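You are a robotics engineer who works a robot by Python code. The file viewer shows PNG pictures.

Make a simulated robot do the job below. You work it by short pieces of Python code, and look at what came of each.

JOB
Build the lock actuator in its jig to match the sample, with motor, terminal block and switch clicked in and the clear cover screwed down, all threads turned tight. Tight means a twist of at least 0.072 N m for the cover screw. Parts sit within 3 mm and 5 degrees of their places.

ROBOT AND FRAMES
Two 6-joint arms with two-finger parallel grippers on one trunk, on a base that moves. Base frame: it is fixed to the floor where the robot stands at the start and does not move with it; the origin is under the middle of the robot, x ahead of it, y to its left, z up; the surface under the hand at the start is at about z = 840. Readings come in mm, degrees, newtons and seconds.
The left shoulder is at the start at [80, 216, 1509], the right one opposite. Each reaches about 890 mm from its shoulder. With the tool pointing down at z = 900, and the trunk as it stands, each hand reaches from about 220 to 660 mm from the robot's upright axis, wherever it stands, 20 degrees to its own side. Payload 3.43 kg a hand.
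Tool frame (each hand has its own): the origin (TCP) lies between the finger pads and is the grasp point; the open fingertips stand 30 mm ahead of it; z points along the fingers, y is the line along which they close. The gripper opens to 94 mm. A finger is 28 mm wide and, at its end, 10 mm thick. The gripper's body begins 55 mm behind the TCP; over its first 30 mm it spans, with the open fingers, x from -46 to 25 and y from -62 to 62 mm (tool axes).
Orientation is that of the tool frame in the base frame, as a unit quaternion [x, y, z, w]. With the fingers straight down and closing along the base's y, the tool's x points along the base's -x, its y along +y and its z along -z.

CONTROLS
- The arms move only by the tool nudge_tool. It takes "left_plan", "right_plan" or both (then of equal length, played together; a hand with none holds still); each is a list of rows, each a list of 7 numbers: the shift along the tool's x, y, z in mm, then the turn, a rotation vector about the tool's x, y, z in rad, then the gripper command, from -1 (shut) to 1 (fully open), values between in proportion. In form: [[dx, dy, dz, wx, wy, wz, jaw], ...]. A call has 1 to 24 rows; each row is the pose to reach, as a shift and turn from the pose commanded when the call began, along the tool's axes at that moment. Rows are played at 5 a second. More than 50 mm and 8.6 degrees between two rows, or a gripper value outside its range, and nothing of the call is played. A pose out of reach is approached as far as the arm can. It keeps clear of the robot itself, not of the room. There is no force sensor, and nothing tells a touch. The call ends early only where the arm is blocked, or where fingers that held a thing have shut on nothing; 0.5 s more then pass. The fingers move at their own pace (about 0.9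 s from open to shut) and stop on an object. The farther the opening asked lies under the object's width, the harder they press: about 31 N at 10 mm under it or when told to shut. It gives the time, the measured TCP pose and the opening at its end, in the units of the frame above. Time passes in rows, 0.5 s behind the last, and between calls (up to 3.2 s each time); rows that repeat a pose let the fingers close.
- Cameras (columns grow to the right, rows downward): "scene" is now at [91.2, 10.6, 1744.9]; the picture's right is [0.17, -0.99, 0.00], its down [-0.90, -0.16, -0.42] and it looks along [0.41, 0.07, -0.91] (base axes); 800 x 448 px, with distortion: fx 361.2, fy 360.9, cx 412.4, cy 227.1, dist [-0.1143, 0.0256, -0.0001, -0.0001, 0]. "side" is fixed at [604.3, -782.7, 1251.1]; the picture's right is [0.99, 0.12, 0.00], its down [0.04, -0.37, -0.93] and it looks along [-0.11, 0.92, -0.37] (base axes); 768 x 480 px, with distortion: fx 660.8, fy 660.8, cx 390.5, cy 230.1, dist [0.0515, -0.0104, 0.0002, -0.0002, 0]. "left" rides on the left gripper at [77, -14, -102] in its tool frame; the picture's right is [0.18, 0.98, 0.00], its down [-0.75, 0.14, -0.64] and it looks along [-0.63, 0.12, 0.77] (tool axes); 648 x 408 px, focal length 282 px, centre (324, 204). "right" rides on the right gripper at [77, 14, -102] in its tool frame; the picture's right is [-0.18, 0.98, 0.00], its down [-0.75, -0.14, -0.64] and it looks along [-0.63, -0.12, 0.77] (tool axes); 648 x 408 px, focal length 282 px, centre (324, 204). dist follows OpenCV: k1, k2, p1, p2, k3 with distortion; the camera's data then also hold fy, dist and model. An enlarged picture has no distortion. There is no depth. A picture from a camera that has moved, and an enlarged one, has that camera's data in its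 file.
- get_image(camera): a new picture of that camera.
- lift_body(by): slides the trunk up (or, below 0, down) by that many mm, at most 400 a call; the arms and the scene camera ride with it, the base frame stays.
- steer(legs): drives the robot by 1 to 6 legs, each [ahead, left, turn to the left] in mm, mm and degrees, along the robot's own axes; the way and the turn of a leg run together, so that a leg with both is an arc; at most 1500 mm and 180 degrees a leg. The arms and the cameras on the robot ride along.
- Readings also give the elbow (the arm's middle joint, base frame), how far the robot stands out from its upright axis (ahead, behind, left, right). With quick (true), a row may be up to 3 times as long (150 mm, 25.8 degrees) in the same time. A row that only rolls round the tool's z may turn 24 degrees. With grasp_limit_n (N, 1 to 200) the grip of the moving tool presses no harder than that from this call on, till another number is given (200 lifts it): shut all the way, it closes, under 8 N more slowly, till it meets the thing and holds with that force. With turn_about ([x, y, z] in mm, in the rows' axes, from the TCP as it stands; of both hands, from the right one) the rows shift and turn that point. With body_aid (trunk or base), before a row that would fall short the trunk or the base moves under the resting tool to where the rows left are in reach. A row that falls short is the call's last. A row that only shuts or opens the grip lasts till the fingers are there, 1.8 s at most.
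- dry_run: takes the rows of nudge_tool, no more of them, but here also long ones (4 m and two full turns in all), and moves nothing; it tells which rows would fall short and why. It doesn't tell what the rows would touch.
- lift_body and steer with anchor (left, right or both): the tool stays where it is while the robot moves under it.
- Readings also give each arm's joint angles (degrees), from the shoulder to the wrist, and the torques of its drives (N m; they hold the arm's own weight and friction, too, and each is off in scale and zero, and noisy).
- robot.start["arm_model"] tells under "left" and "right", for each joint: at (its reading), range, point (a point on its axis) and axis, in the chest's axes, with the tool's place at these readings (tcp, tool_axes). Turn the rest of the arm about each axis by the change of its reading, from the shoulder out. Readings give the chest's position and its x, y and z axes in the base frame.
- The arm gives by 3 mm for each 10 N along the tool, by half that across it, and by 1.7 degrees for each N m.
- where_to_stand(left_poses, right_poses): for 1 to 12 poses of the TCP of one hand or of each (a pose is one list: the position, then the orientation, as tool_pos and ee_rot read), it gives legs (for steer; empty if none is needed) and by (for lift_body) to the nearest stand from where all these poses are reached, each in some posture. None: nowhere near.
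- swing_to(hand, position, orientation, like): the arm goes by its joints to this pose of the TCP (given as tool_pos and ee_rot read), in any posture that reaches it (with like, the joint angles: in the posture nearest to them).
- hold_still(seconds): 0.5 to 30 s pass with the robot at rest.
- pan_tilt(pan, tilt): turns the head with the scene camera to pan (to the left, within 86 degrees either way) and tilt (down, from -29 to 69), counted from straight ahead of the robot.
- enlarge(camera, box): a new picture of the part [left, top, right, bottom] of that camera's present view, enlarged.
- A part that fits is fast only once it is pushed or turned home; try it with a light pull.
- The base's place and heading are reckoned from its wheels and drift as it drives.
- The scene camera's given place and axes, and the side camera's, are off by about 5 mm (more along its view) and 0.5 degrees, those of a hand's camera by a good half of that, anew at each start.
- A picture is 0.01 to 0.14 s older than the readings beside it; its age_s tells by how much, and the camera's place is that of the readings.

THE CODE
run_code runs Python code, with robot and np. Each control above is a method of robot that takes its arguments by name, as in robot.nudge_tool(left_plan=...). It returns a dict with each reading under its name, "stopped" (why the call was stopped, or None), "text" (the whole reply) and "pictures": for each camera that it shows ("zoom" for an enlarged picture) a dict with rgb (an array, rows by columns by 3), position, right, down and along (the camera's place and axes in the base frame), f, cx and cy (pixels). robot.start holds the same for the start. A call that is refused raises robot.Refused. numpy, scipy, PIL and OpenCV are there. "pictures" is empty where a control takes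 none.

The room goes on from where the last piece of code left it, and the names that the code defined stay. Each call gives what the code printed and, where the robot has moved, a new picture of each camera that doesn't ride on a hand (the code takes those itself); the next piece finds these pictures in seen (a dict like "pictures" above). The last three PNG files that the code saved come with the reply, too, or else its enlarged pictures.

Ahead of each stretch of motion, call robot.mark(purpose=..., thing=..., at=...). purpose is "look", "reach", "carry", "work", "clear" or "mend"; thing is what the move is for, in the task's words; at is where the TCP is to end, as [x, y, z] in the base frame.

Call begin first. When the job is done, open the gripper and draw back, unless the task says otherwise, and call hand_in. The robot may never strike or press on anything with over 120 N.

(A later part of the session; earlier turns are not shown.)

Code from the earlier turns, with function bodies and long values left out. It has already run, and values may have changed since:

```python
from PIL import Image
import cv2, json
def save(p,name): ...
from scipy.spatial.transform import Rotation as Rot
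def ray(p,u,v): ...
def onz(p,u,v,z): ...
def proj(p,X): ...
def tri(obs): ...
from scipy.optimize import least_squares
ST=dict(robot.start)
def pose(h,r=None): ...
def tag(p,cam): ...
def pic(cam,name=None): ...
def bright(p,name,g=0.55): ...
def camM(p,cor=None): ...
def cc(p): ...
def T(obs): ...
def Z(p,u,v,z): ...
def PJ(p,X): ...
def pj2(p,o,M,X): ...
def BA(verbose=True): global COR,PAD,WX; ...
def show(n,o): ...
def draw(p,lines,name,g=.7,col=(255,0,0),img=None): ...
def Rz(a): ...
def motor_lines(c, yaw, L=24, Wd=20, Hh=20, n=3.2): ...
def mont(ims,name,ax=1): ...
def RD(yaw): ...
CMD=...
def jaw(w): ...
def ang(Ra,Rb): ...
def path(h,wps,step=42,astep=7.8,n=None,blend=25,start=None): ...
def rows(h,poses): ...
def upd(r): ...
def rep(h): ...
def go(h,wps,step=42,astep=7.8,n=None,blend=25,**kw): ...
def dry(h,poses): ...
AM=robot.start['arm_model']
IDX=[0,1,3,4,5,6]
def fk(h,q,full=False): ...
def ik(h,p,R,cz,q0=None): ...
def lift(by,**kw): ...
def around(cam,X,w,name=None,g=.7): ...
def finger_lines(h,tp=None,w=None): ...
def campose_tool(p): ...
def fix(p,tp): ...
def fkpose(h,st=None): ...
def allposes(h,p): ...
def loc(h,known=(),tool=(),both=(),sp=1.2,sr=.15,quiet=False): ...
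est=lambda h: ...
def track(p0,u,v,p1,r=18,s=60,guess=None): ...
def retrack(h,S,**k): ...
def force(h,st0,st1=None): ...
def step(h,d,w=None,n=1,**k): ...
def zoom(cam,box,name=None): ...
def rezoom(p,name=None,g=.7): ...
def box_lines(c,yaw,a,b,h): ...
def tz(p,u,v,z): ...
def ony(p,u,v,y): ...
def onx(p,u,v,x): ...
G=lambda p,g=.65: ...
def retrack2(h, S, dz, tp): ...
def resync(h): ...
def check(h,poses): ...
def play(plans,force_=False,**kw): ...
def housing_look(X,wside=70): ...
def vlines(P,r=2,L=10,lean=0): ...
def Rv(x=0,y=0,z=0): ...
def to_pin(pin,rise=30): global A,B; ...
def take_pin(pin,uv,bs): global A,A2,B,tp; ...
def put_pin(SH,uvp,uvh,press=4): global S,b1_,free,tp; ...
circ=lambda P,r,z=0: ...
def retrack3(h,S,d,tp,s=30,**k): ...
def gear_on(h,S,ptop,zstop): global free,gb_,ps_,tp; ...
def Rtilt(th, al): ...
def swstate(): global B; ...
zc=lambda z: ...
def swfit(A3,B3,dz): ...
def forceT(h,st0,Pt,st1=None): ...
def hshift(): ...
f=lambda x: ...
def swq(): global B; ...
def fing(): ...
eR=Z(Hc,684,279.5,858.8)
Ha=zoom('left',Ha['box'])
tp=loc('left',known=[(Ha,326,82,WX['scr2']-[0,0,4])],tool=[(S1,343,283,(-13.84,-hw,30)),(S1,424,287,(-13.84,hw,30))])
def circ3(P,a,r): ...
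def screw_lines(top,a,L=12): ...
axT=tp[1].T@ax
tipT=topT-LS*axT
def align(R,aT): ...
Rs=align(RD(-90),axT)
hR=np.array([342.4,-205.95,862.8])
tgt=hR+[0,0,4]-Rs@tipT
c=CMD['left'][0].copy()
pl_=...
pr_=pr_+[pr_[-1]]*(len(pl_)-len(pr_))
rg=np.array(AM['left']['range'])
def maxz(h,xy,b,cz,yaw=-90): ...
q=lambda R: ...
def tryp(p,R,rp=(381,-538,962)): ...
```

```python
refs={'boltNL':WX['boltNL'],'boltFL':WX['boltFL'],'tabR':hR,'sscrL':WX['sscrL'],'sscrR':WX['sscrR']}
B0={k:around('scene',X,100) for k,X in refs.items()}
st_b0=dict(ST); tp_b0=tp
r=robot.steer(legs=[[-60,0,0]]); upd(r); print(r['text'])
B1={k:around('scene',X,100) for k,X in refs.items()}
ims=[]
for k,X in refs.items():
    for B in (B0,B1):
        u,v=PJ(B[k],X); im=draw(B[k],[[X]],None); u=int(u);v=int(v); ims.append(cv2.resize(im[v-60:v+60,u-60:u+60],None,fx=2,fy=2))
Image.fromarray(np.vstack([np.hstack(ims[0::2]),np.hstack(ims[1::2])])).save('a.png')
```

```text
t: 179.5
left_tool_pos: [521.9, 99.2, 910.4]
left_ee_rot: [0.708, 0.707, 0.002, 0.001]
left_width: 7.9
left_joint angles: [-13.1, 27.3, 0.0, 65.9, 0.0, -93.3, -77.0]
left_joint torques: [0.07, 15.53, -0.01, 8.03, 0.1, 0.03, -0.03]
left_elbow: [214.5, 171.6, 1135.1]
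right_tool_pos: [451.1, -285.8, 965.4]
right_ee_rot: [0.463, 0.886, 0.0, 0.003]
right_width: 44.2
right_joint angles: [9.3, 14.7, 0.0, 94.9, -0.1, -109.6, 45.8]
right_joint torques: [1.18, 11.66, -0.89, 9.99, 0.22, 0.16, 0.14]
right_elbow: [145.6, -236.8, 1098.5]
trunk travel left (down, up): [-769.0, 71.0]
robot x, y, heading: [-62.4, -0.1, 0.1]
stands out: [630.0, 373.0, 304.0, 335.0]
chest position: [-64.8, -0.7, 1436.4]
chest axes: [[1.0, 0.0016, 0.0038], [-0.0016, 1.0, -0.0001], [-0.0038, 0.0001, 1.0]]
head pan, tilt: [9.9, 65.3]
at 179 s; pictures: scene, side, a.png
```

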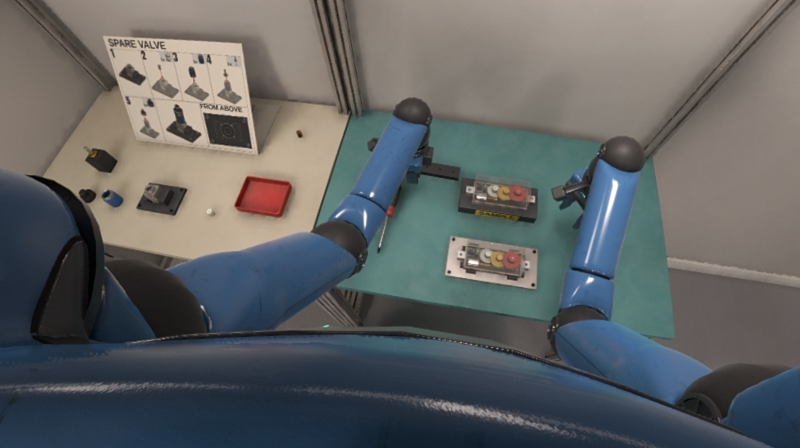

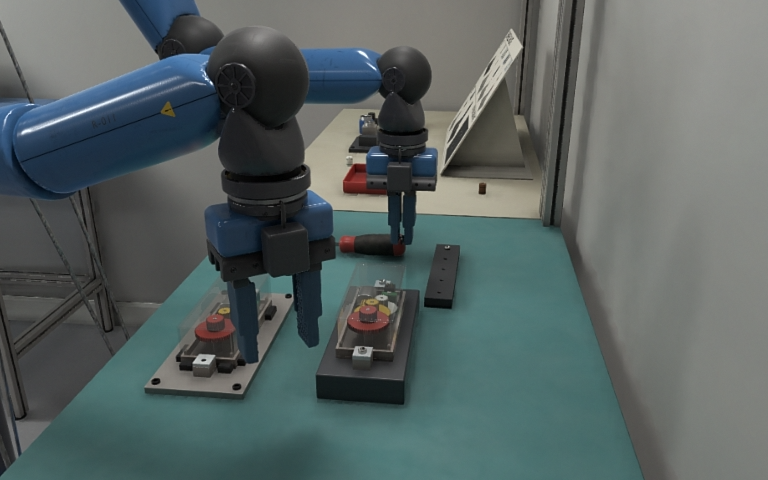

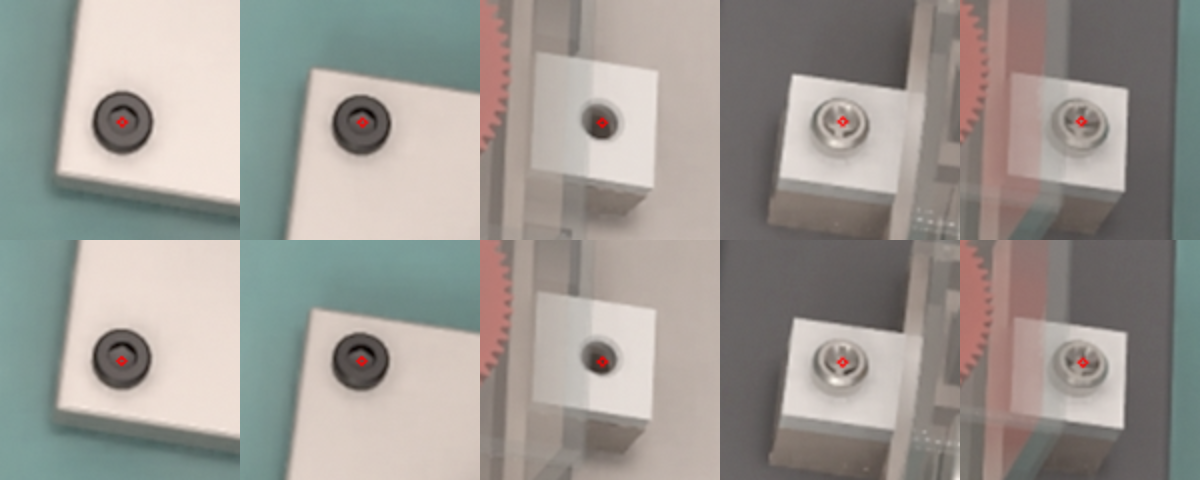

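```python
BX=np.array([-59.5,-0.7])
def ik(h,p,R,cz,q0=None):
    q0=np.array(ST[h+'_joint angles'] if q0 is None else q0,float); c=np.array([BX[0],BX[1],cz])
    def f(x):
        q=np.zeros(7); q[IDX]=x; X,RR=fk(h,q); return np.r_[X+c-p,200*Rot.from_matrix(RR@R.T).as_rotvec()]
    s=least_squares(f,q0[IDX]); q=np.zeros(7); q[IDX]=s.x; return q,round(float(np.linalg.norm(s.fun)),1)
for h in CMD: CMD[h][0]=CMD[h][0]+[-60,0,0]
robot.mark(purpose='carry',thing='cover screw',at=list(tgt-[0,0,8]))
c=CMD['left'][0].copy()
pl_=path('left',[(c+[-15,-15,32],None,None),((415,-20,962),None,None),((tgt[0]+2,tgt[1]-8,957),Rs,None),(tgt+[1.5,-2.5,3],None,None)],step=38)
pr_=path('right',[((410,-420,962),None,None),((345,-510,962),None,None)],n=8)
pr_=pr_+[pr_[-1]]*(len(pl_)-len(pr_))
t_=robot.dry_run(left_plan=rows('left',pl_),right_plan=rows('right',pr_))['text']; print(t_)
if 'every row' in t_:
    r=play({'left':pl_,'right':pr_}); print(ST['chest position'],ST['chest axes'])
    Sa=around('side',hR+[0,0,10],96,'a.png')
    Hs=zoom('left',Ha['box']); bright(Hs,'b.png',.7)
    Hb=pic('left','c.png')
```

```text
every row is in reach
left t 182.5 pos [ 340.5 -218.   908.8] err [-1.42  0.13  0.55] rot err [-0.03  0.06  0.08] w 7.9 tq [0.03, 15.97, 0.03, 8.12, 0.08, -0.16, -0.09]
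right t 182.5 pos [ 346.1 -506.3  963.2] err [1.1 3.7 1.2] rot err [-0.15 -0.05 -0.13] w 44.2 tq [1.15, 11.45, -0.98, 9.22, 0.2, 0.05, 0.2]
[-58.9, -0.7, 1438.0] [[1.0, 0.0016, -0.0002], [-0.0016, 1.0, 0.0002], [0.0002, -0.0002, 1.0]]
at 183 s; pictures: scene, side, a.png, b.png, c.png
```

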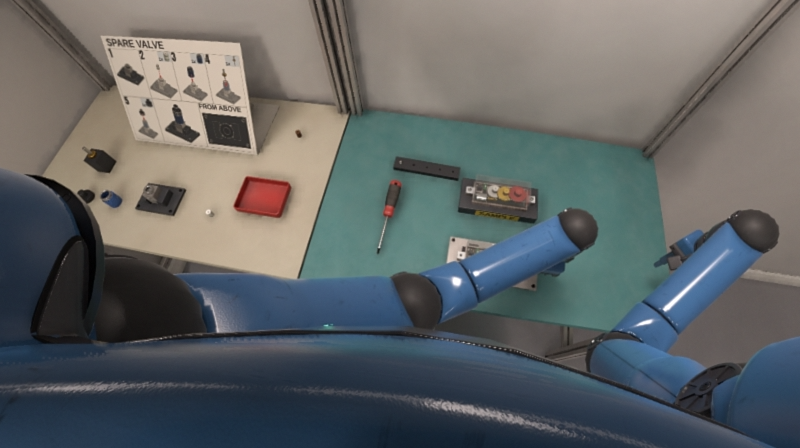

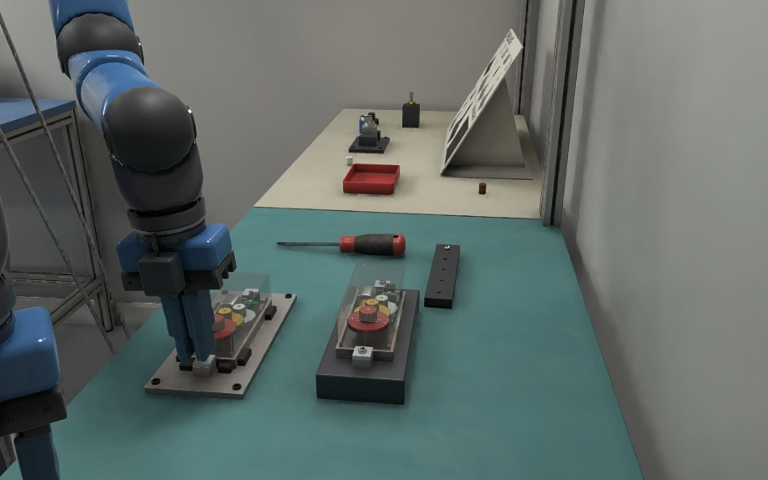

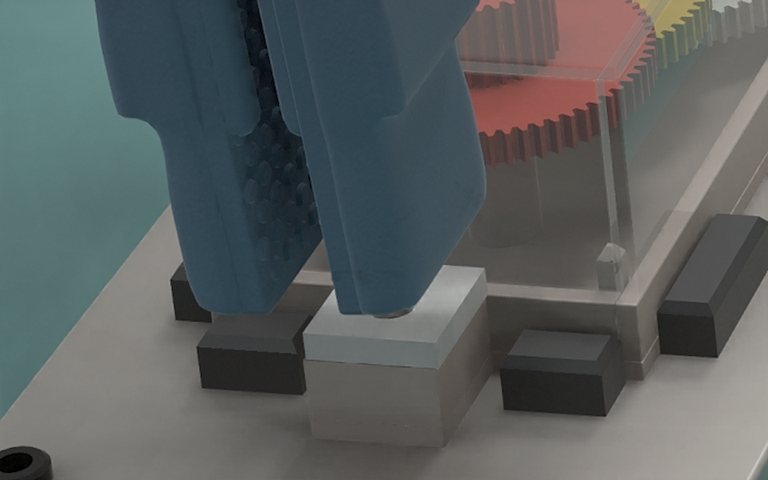

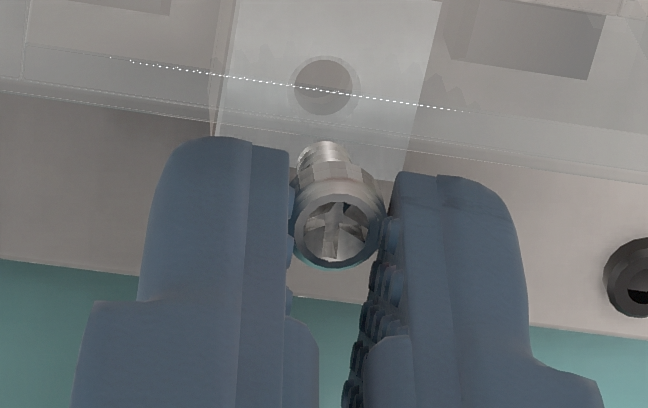

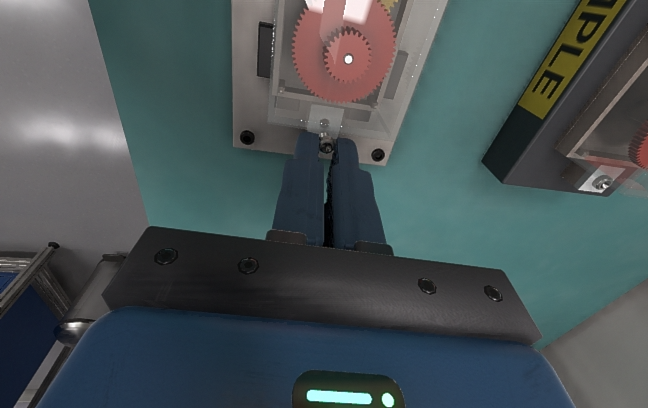

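```python
w=ST['left_width']; hw=w/2+.93
print([Z(Sa,u,v,862.8) for u,v in [(304,330),(436,337),(485,268)]])
tp=loc('left',known=[(Hs,325,89,hR)],tool=[(Sa,269,313,(-13.84,-hw,30)),(Sa,339,315,(-13.84,hw,30))])
tipW=tp[0]+tp[1]@tipT; print(tipW,tipW-hR,tp[1]@axT)
_=draw(Sa,finger_lines('left',tp),'a.png')
_=draw(fix(Hs,tp),[circ3(hR,np.array([0,0,1.]),3.5),circ3(hR-[0,0,.7],np.array([0,0,1.]),2.75),circ3(eR,np.array([0,0,1.]),2.75)],'b.png')
```

```text
[array([ 333.4 , -213.16,  862.8 ]), array([ 351.2 , -212.56,  862.8 ]), array([ 351.57, -195.74,  862.8 ])]
loc [ 340.71 -219.33  908.68] vs cmd [-1.21 -1.2   0.43] vs read [ 0.21 -1.33 -0.12] rot [-0.05  0.09  0.12] res mm [-0.23  0.08 -0.36  0.1   0.05 -0.1 ] []
[ 342.61 -209.68  870.22] [ 0.21 -3.73  7.42] [0. 0. 1.]
at 183 s; pictures: a.png, b.png
```

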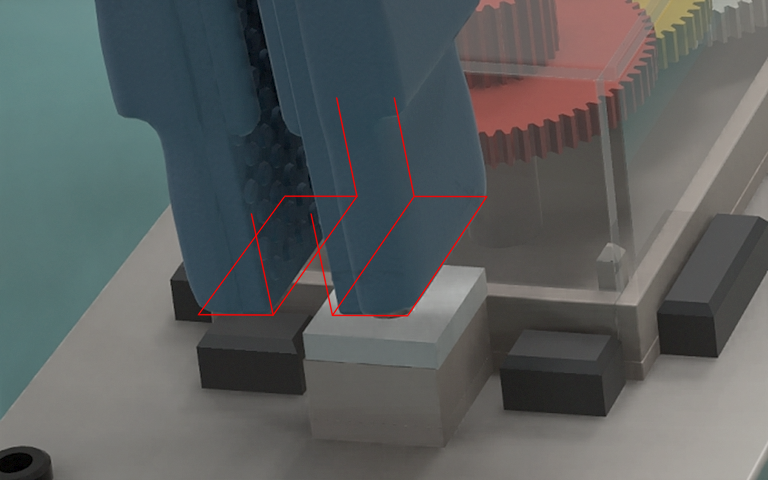

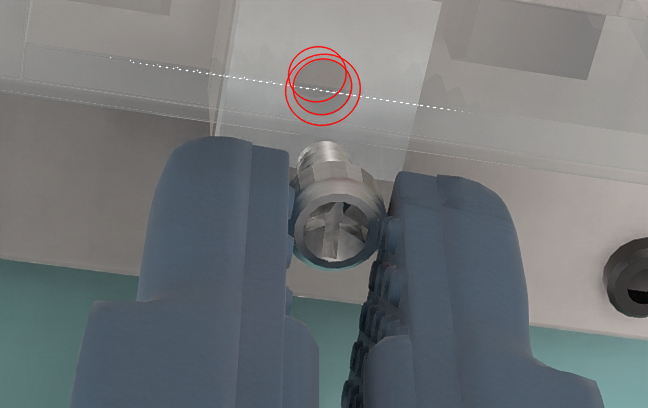

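```python
step('left',[-0.1,3.7,-6.2],n=2)
Sa=around('side',hR+[0,0,10],96,'a.png')
Hs=zoom('left',Ha['box']); bright(Hs,'b.png',.9)
```

```text
left t 183.2 pos [ 340.6 -213.   903. ] err [-1.22  1.43  0.95] rot err [-0.03  0.06  0.08] w 8.0 tq [0.05, 16.32, -0.34, 7.89, -0.01, -0.03, -0.04]
at 183 s; pictures: scene, side, a.png, b.png
```

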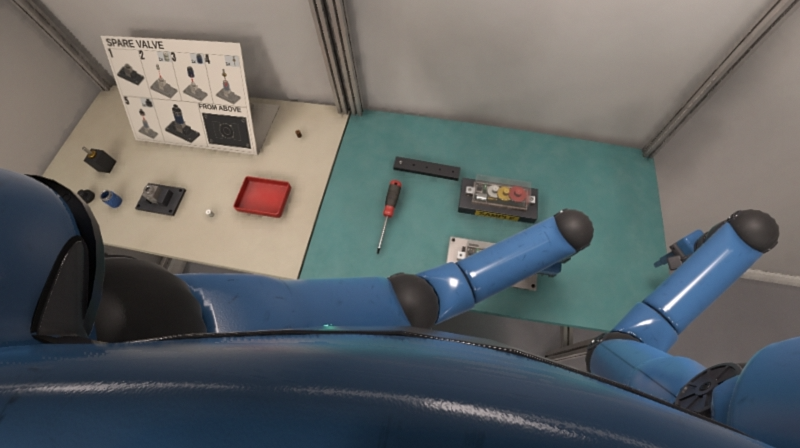

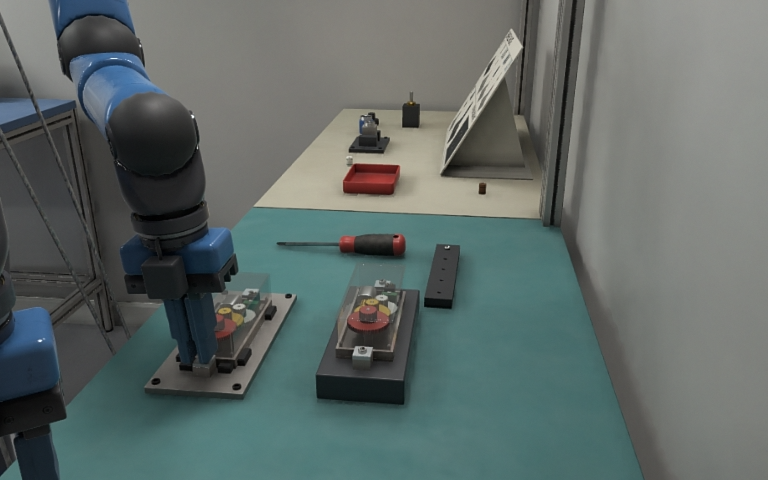

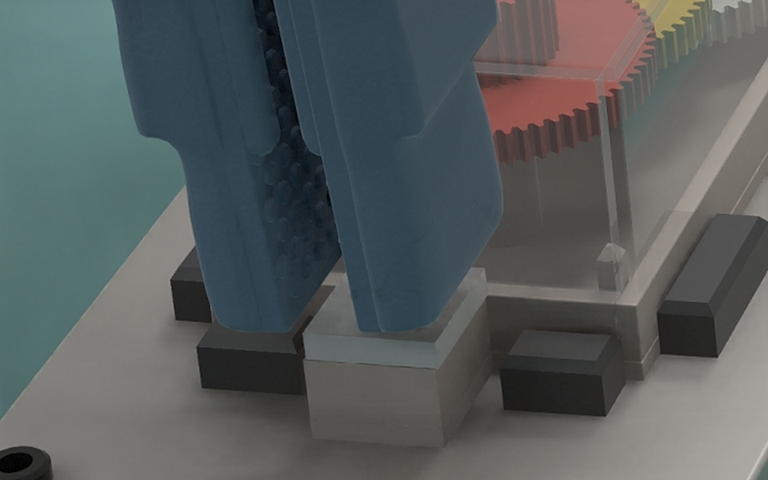

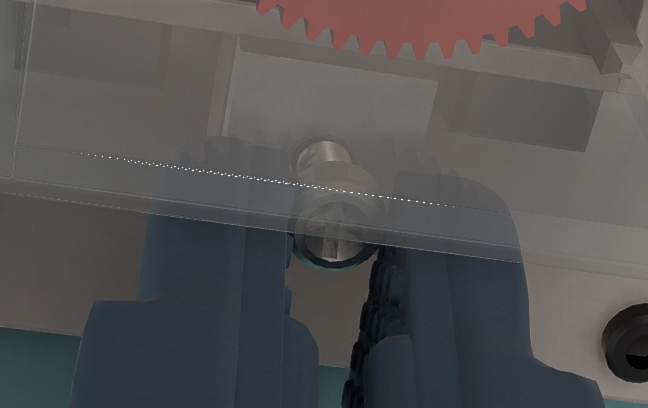

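```python
def crop(p,u,v,r,s,name,lo=None,hi=None):
    im=p['rgb'][int(v-r):int(v+r),int(u-r):int(u+r)].astype(float)
    lo=np.percentile(im,1) if lo is None else lo; hi=np.percentile(im,99) if hi is None else hi
    im=np.clip((im-lo)/(hi-lo),0,1)*255
    im=cv2.resize(im.astype(np.uint8),None,fx=s,fy=s,interpolation=cv2.INTER_CUBIC)
    if name: Image.fromarray(im).save(name)
    return im
crop(Hs,324,170,70,5,'a.png',40,110)
# bolt seen in both hand pictures as an extra fixed point
tp=loc('left',known=[(Hs,323,166,hR),(Hs,240,52,(333.3,-195.9,862.8)),(Hs,438,81,(351.5,-195.9,862.8))],tool=[(Sa,289,332,(-13.84,-hw,30)),(Sa,359,332,(-13.84,hw,30))])
tipW=tp[0]+tp[1]@tipT; print(tipW,tipW-hR,tp[1]@axT)
```

```text
loc [ 340.58 -214.24  902.73] vs cmd [-1.24  0.19  0.68] vs read [-0.02 -1.24 -0.27] rot [-0.05  0.08  0.14] res mm [-0.4   0.26 -0.12 -0.1   0.06 -0.   -0.37 -0.03 -0.05  0.02] []
[ 342.48 -204.59  864.27] [0.08 1.36 1.47] [0. 0. 1.]
at 183 s; pictures: a.png
```

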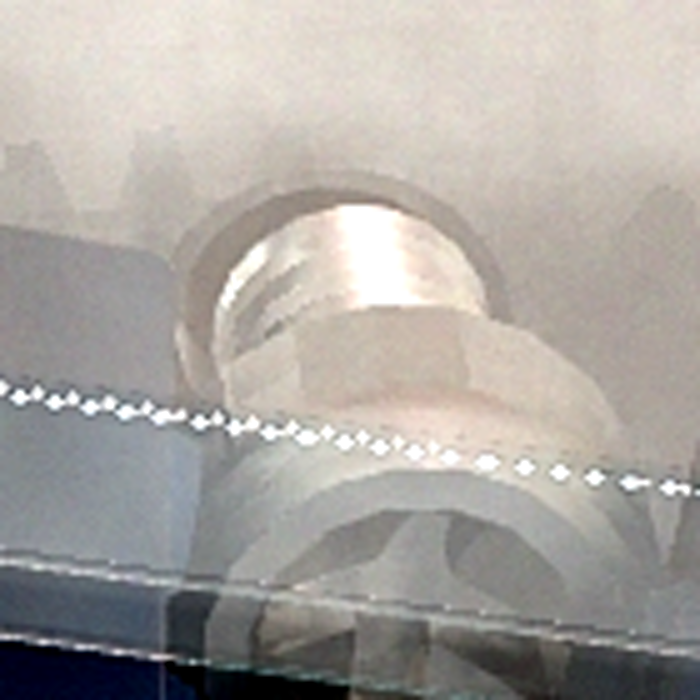

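```python
Sa0,Hs0=Sa,Hs
st0=dict(ST)
c=CMD['left'][0].copy()
play({'left':[[c+[0.05,-1.2,-0.6],Rs,0],[c+[0.05,-1.2,-2.6],Rs,0]]})
print(force('left',st0))
Sa=around('side',hR+[0,0,10],96,'a.png')
Hs=zoom('left',Ha['box']); bright(Hs,'b.png',.9)
crop(Hs,324,170,70,5,'c.png',40,110);
```

```text
left t 183.9 pos [ 341.6 -214.3  900.7] err [-0.27  1.33  1.25] rot err [0.05 0.14 0.08] w 8.1 tq [0.01, 16.61, -0.26, 7.79, 0.06, -0.06, 0.02]
[-0.3  -0.06  0.23]
at 184 s; pictures: scene, side, a.png, b.png, c.png
```

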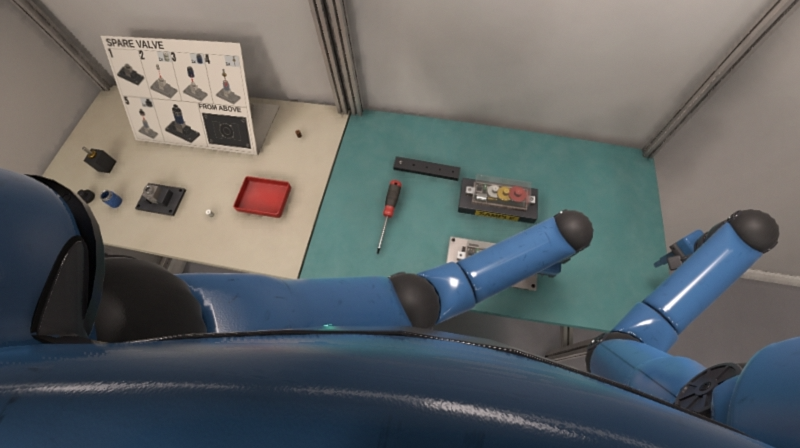

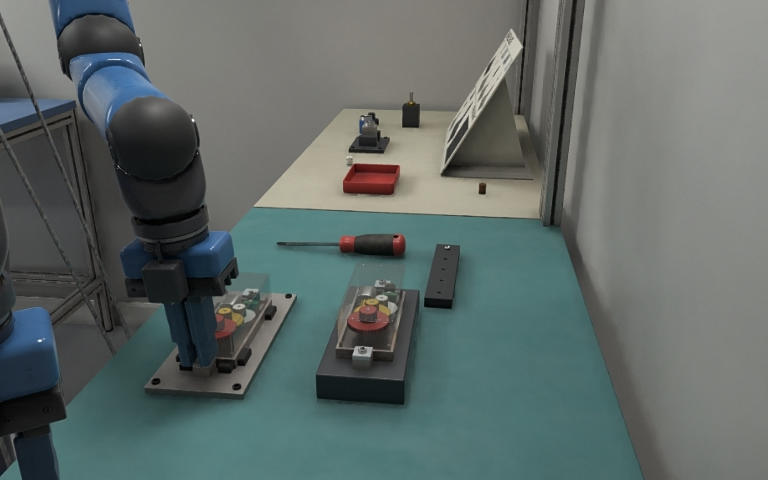

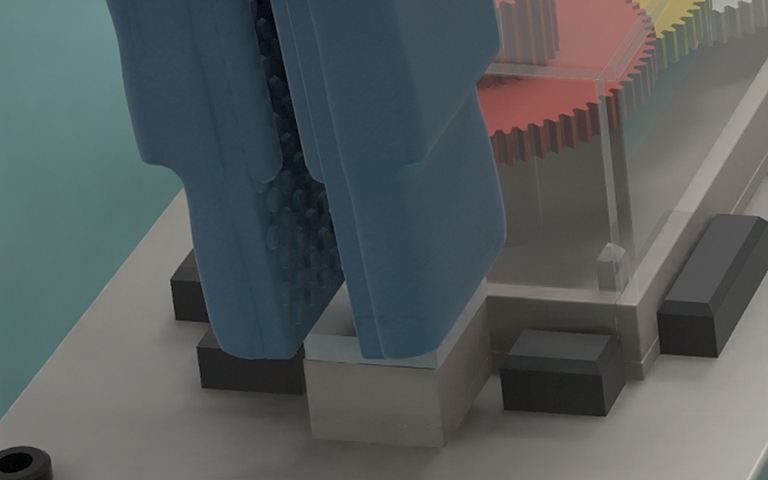

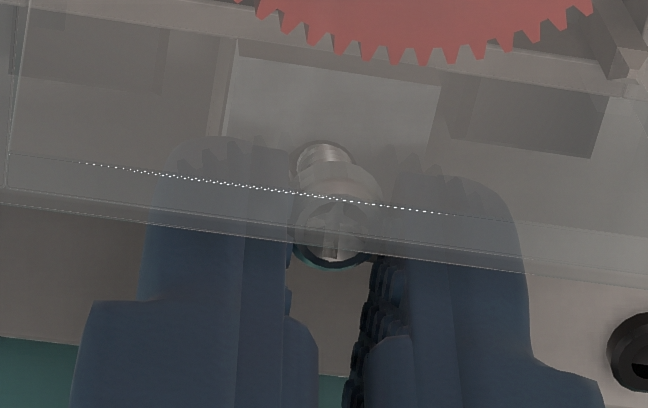

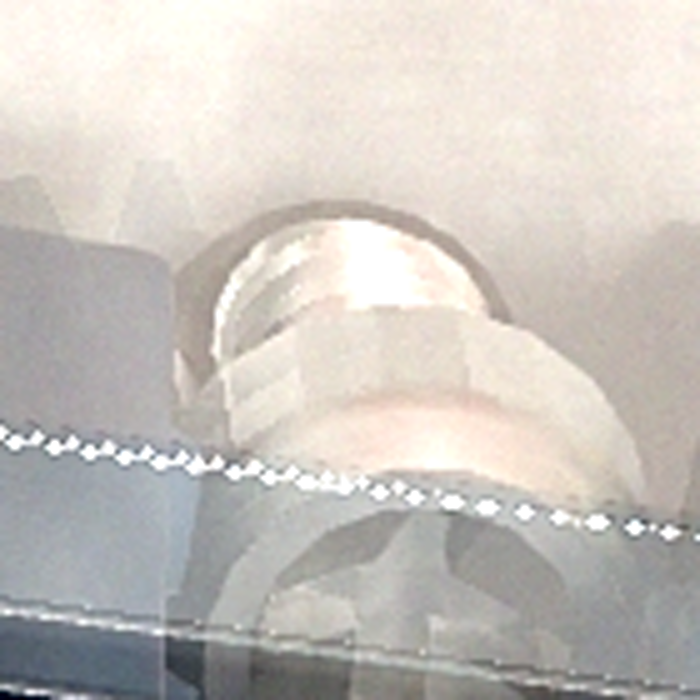

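```python
step('left',[-0.2,-0.15,-4.8],n=2)
print(force('left',st0))
Sa=around('side',hR+[0,0,10],96,'a.png')
Hs=zoom('left',Ha['box']); bright(Hs,'b.png',.9)
```

```text
left t 184.6 pos [ 340.  -213.8  897.6] err [-1.67  1.98  2.95] rot err [ 0.05 -0.02  0.08] w 8.1 tq [1.34, 15.32, -0.11, 6.83, -0.38, 0.4, -0.03]
[ 3.13 -0.58 -4.59]
at 185 s; pictures: scene, side, a.png, b.png
```

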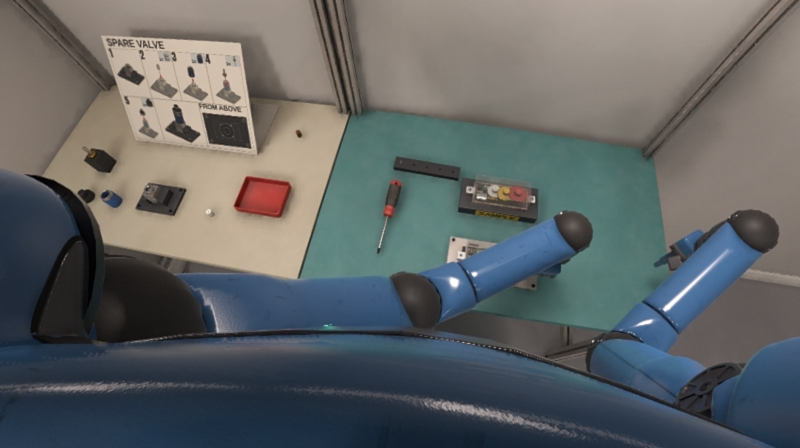

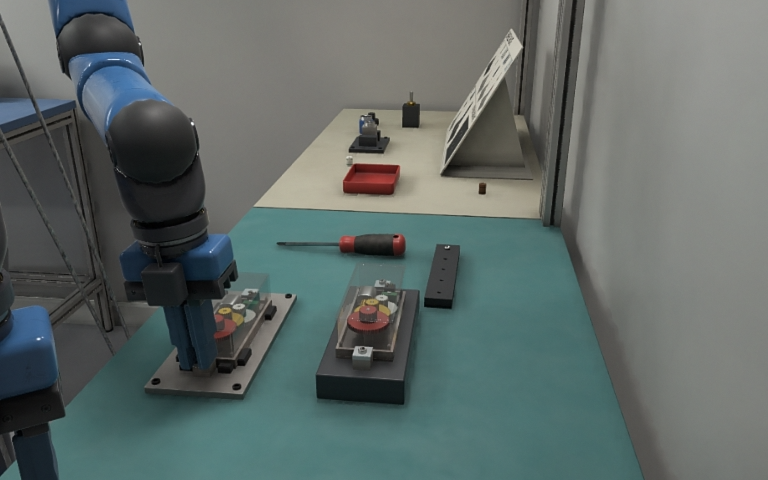

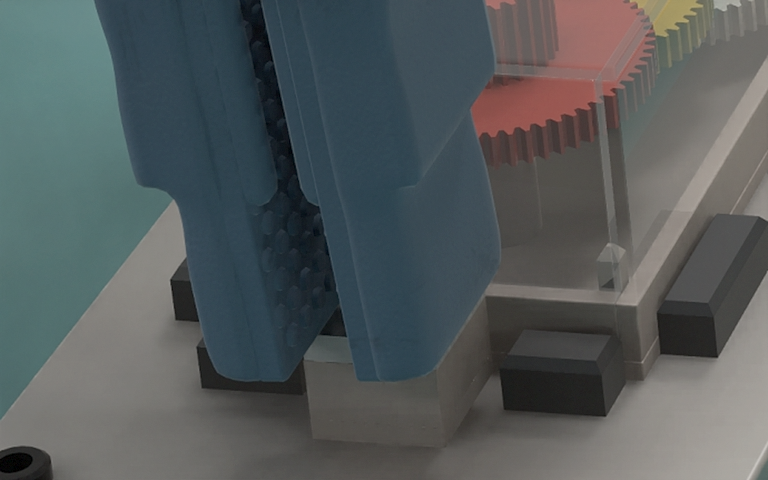

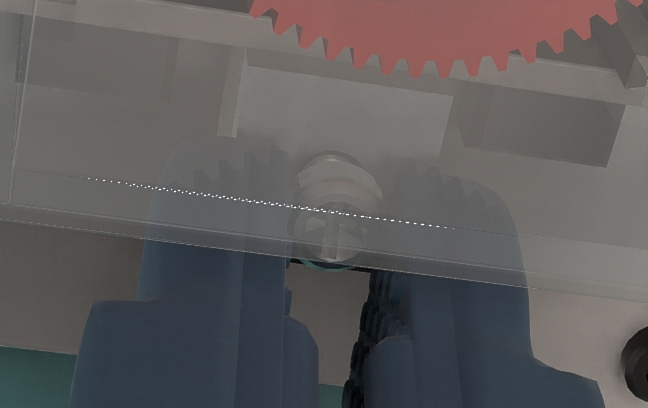

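```python
c=CMD['left'][0].copy()
robot.mark(purpose='clear',thing='cover screw',at=list(c+[0,-4,40]))
play({'left':[[c+[-0.3,0,1.0],Rs,20],[c+[-0.3,0,1.5],Rs,20],[c+[-0.3,0,1.8],Rs,20]]})
Sa=around('side',hR+[0,0,10],96,'a.png')
Hs=zoom('left',Ha['box']); bright(Hs,'b.png',.9)
```

```text
left t 185.4 pos [ 340.4 -214.   897.4] err [-0.97  1.78  0.95] rot err [ 0.05 -0.02  0.08] w 19.9 tq [-0.1, 15.82, 0.14, 8.13, 0.03, -0.07, 0.0]
at 185 s; pictures: scene, side, a.png, b.png
```

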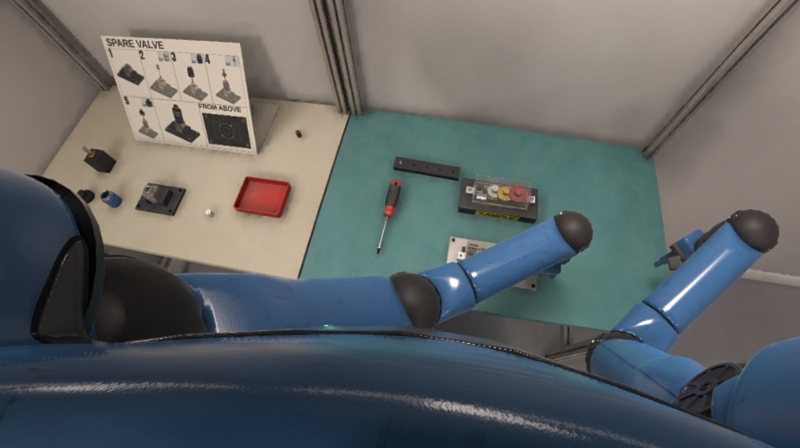

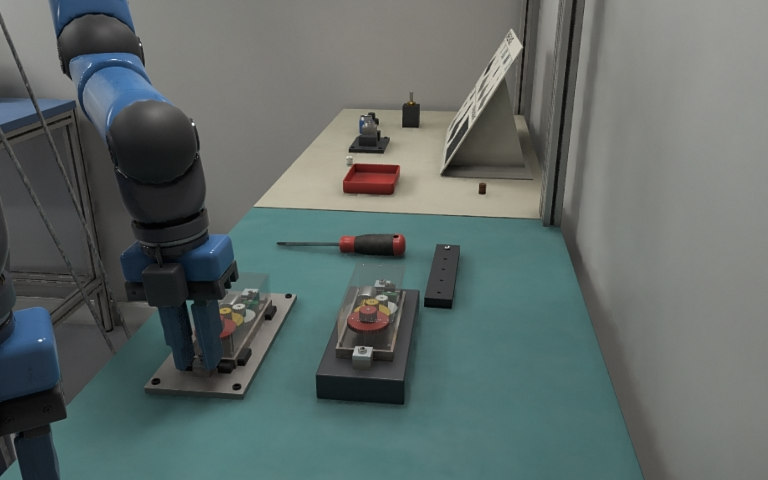

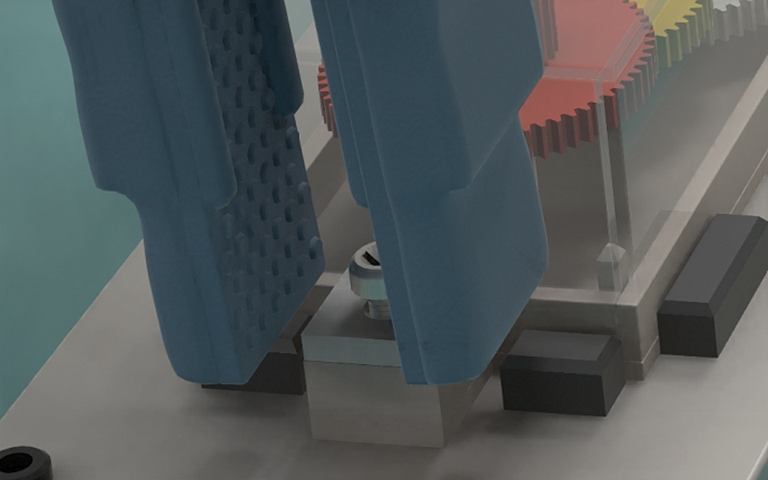

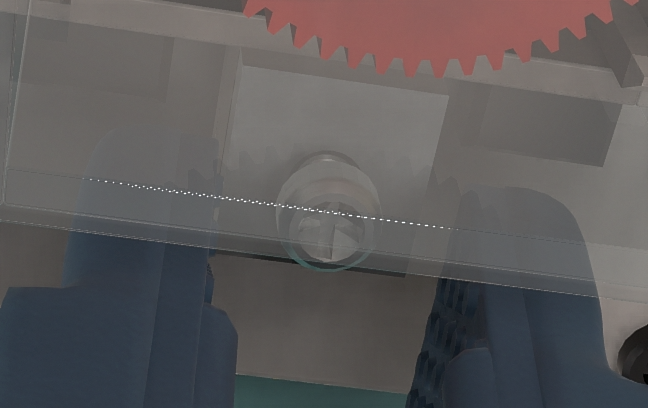

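```python
S1=around('side',WX['scr1'],64,None)
g1=WX['scr1']+[0,8.5,0]
robot.mark(purpose='reach',thing='cover screw',at=[g1[0],g1[1],885])
c=CMD['left'][0].copy()
pl_=path('left',[(c+[-1,-6,25],None,20),(c+[-1,-8,58],None,20),((430,-40,958),RD(-90),20),((g1[0]-3,g1[1]-3,932),None,20),((g1[0]+1,g1[1]-1,891),None,20)],step=38,blend=18)
play({'left':pl_})
S1=around('side',[586,146,865],64,'a.png')
Ha=around('left',WX['scr1'],108,'b.png')
Sa=around('side',hR+[0,0,5],64,'c.png')
```

```text
left t 189.0 pos [583.3 153.6 892.2] err [-4.05  1.85  1.2 ] rot err [-0.    0.32 -0.  ] w 19.9 tq [0.34, 18.42, 0.04, 7.75, -0.02, 0.0, -0.01]
at 189 s; pictures: scene, side, a.png, b.png, c.png
```

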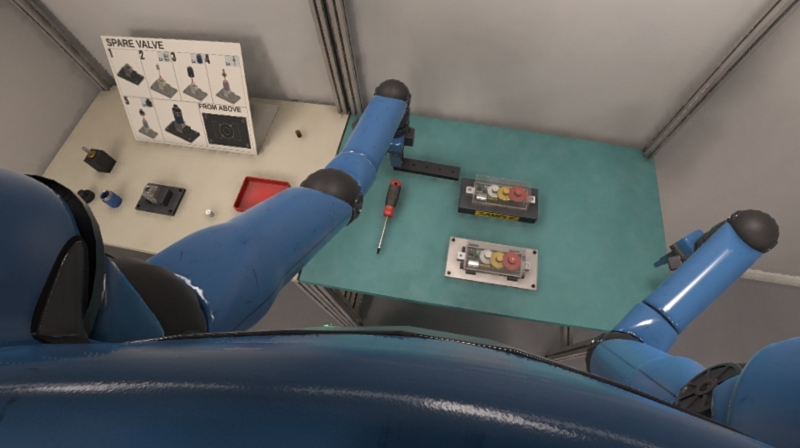

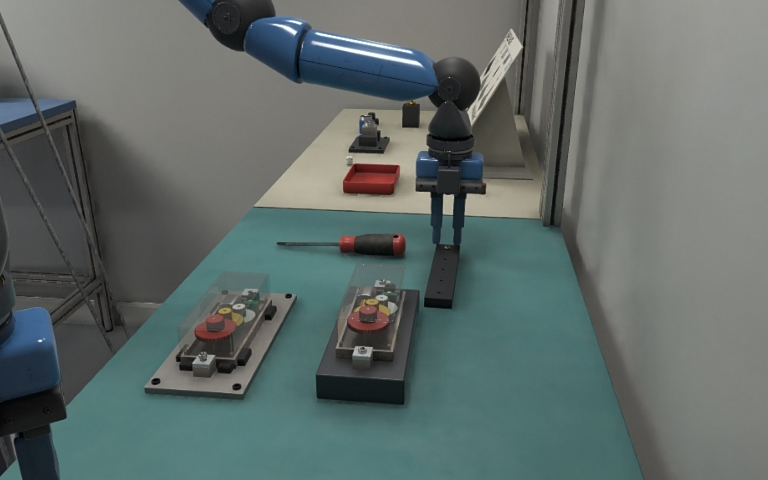

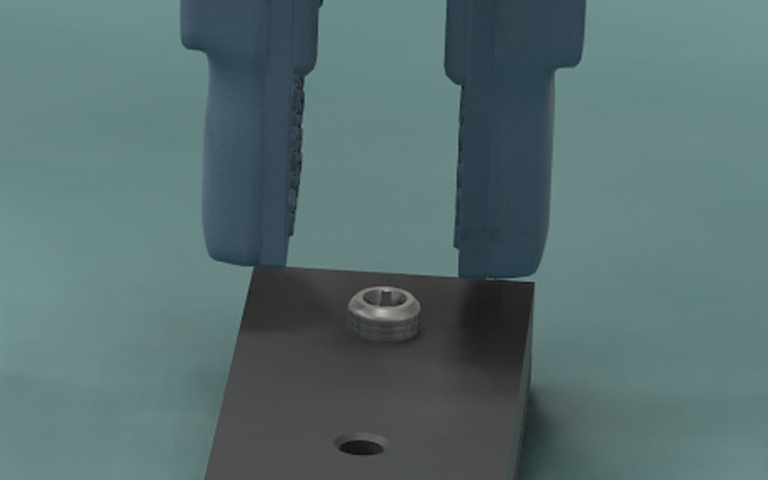

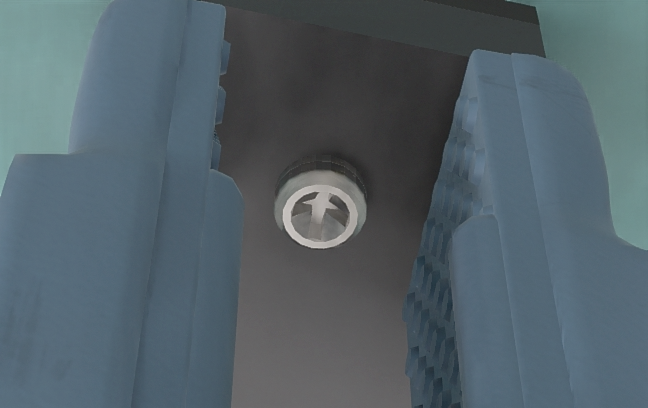

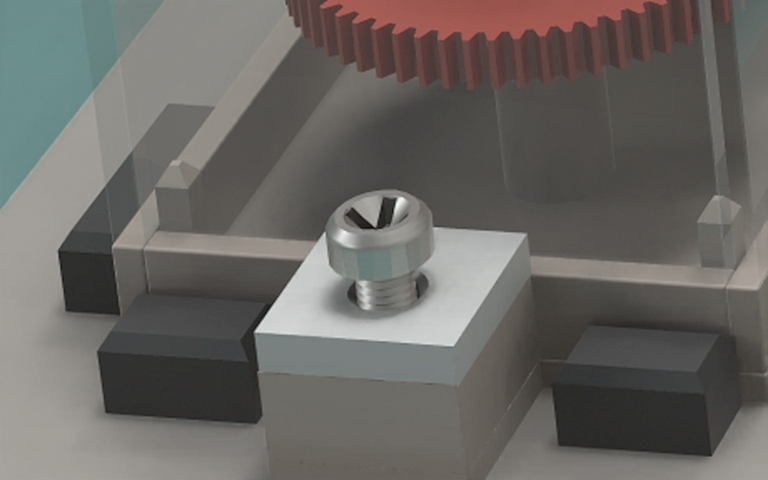

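```python
w=ST['left_width']; hw=w/2+.93
print(Z(S1,385,296.5,858))
tp=loc('left',known=[(Ha,320,216,WX['scr1'])],tool=[(S1,286,266,(-13.84,-hw,30)),(S1,459,277,(-13.84,hw,30))])
d=WX['scr1']+[0.15,8.7,26.9]-tp[0]; print(d)
st0=dict(ST)
step('left',d,n=2); print(force('left',st0))
S1=around('side',[586,146,865],64,'a.png')
Ha=zoom('left',Ha['box']); bright(Ha,'b.png',.7)
```

```text
[586.43 144.4  858.  ]
loc [585.04 153.03 893.52] vs cmd [-2.31  1.28  2.52] vs read [ 1.74 -0.57  1.32] rot [-0.01  0.32 -0.01] res mm [ 0.09  0.04 -0.02  0.09  0.08 -0.07] []
[ 1.46 -0.08 -8.62]
left t 189.7 pos [586.  152.6 884.1] err [-2.81  0.93  1.72] rot err [-0.    0.16 -0.  ] w 20.0 tq [0.02, 18.33, -0.03, 6.66, 0.1, 0.03, -0.08]
[ 0.07 -0.6  -1.73]
at 190 s; pictures: scene, side, a.png, b.png
```

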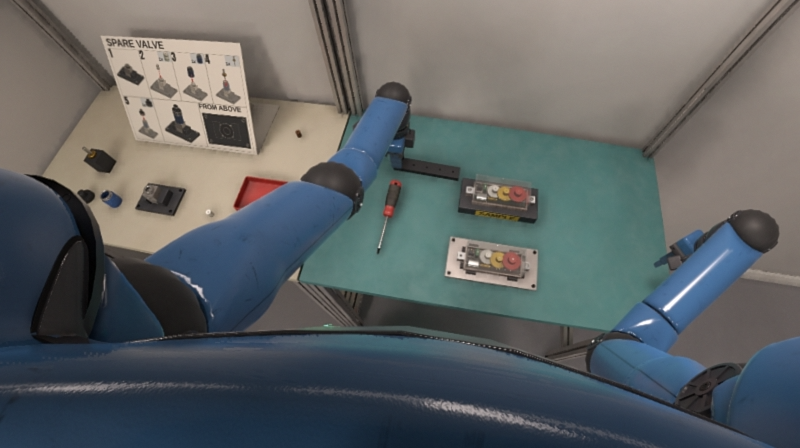

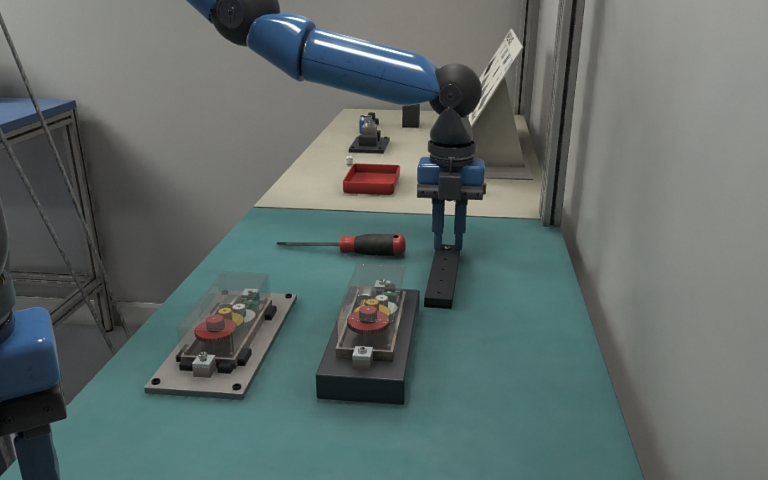

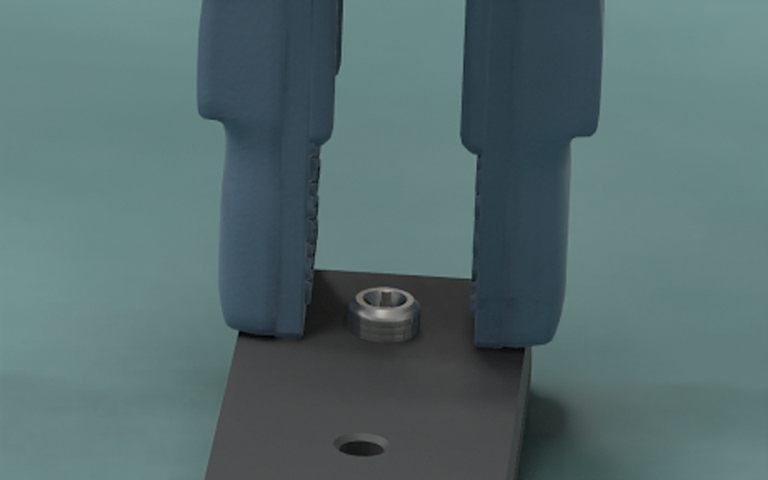

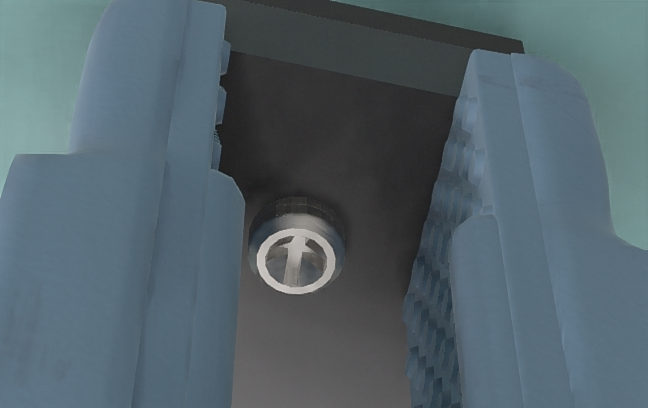

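```python
w=ST['left_width']; hw=w/2+.93
tp=loc('left',known=[(Ha,296,261,WX['scr1'])],tool=[(S1,303,337,(-13.84,-hw,30)),(S1,476,347,(-13.84,hw,30))])
d=WX['scr1']+[0,8.7,26.7]-tp[0]; print(d)
c=CMD['left'][0].copy()
d=np.array([d[0],0,max(0,d[2])])
play({'left':[[c+d,RD(-90),0]]*3},grasp_limit_n=22)
S1=around('side',[586,146,865],64,'a.png')
Ha=zoom('left',Ha['box']); bright(Ha,'b.png',.7)
```

```text
loc [587.39 152.45 884.28] vs cmd [-1.41  0.78  1.9 ] vs read [ 1.39 -0.15  0.18] rot [-0.    0.16  0.  ] res mm [-0.03  0.   -0.11  0.03  0.05 -0.03] []
[-1.04  0.5   0.42]
left t 190.6 pos [587.1 152.3 883.9] err [-0.66  0.63  1.1 ] rot err [ 0.  0. -0.] w 8.2 tq [0.17, 18.43, -0.24, 6.58, 0.18, 0.02, -0.06]
at 191 s; pictures: scene, side, a.png, b.png
```

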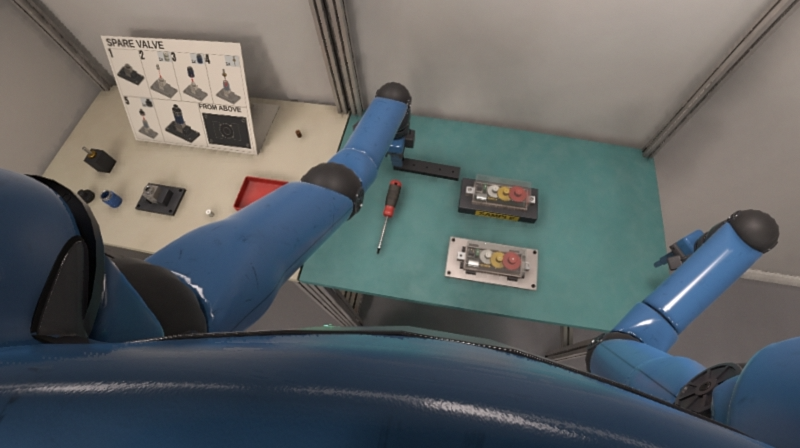

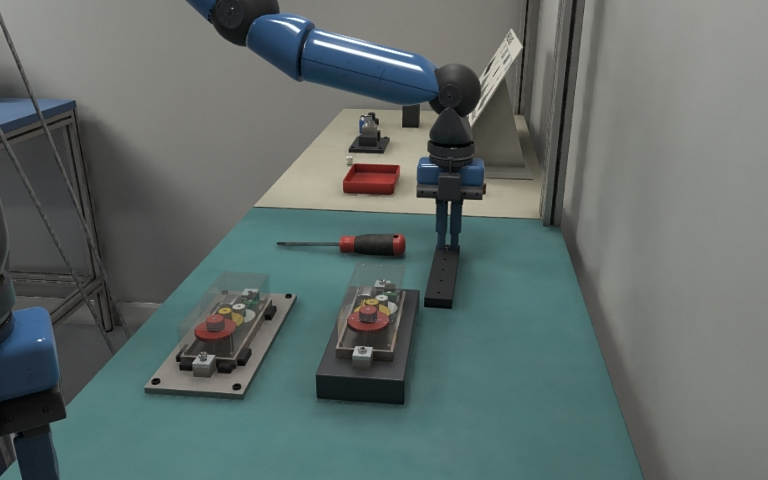

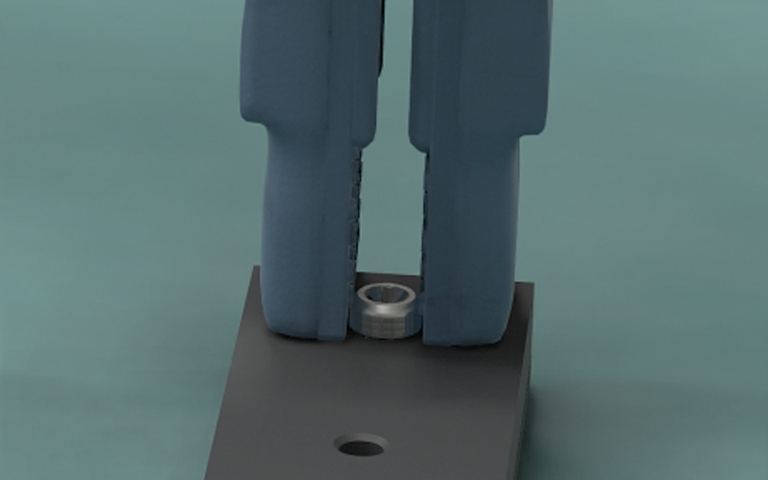

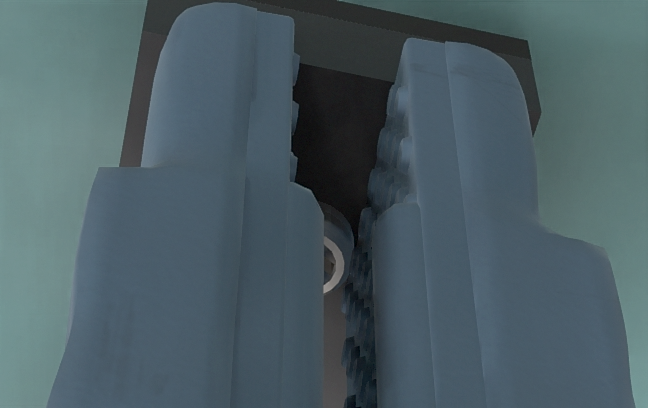

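```python
robot.mark(purpose='carry',thing='cover screw',at=[342,-39.5,897])
c=CMD['left'][0].copy()
go('left',[(c+[-0.3,0,4],None,None),(c+[-0.5,0,28],None,None)],n=4)
S1=around('side',[586,146,875],64,'a.png')
Ha=zoom('left',Ha['box']); bright(Ha,'b.png',.7)
C1=around('scene',[342,-48,863],67,'c.png')
```

```text
left t 191.9 pos [585.7 152.4 911.5] err [-1.56  0.73  0.7 ] rot err [ 0.  0. -0.] w 8.1 tq [-0.37, 18.47, 0.02, 7.12, 0.11, -0.08, -0.01]
at 192 s; pictures: scene, side, a.png, b.png, c.png
```

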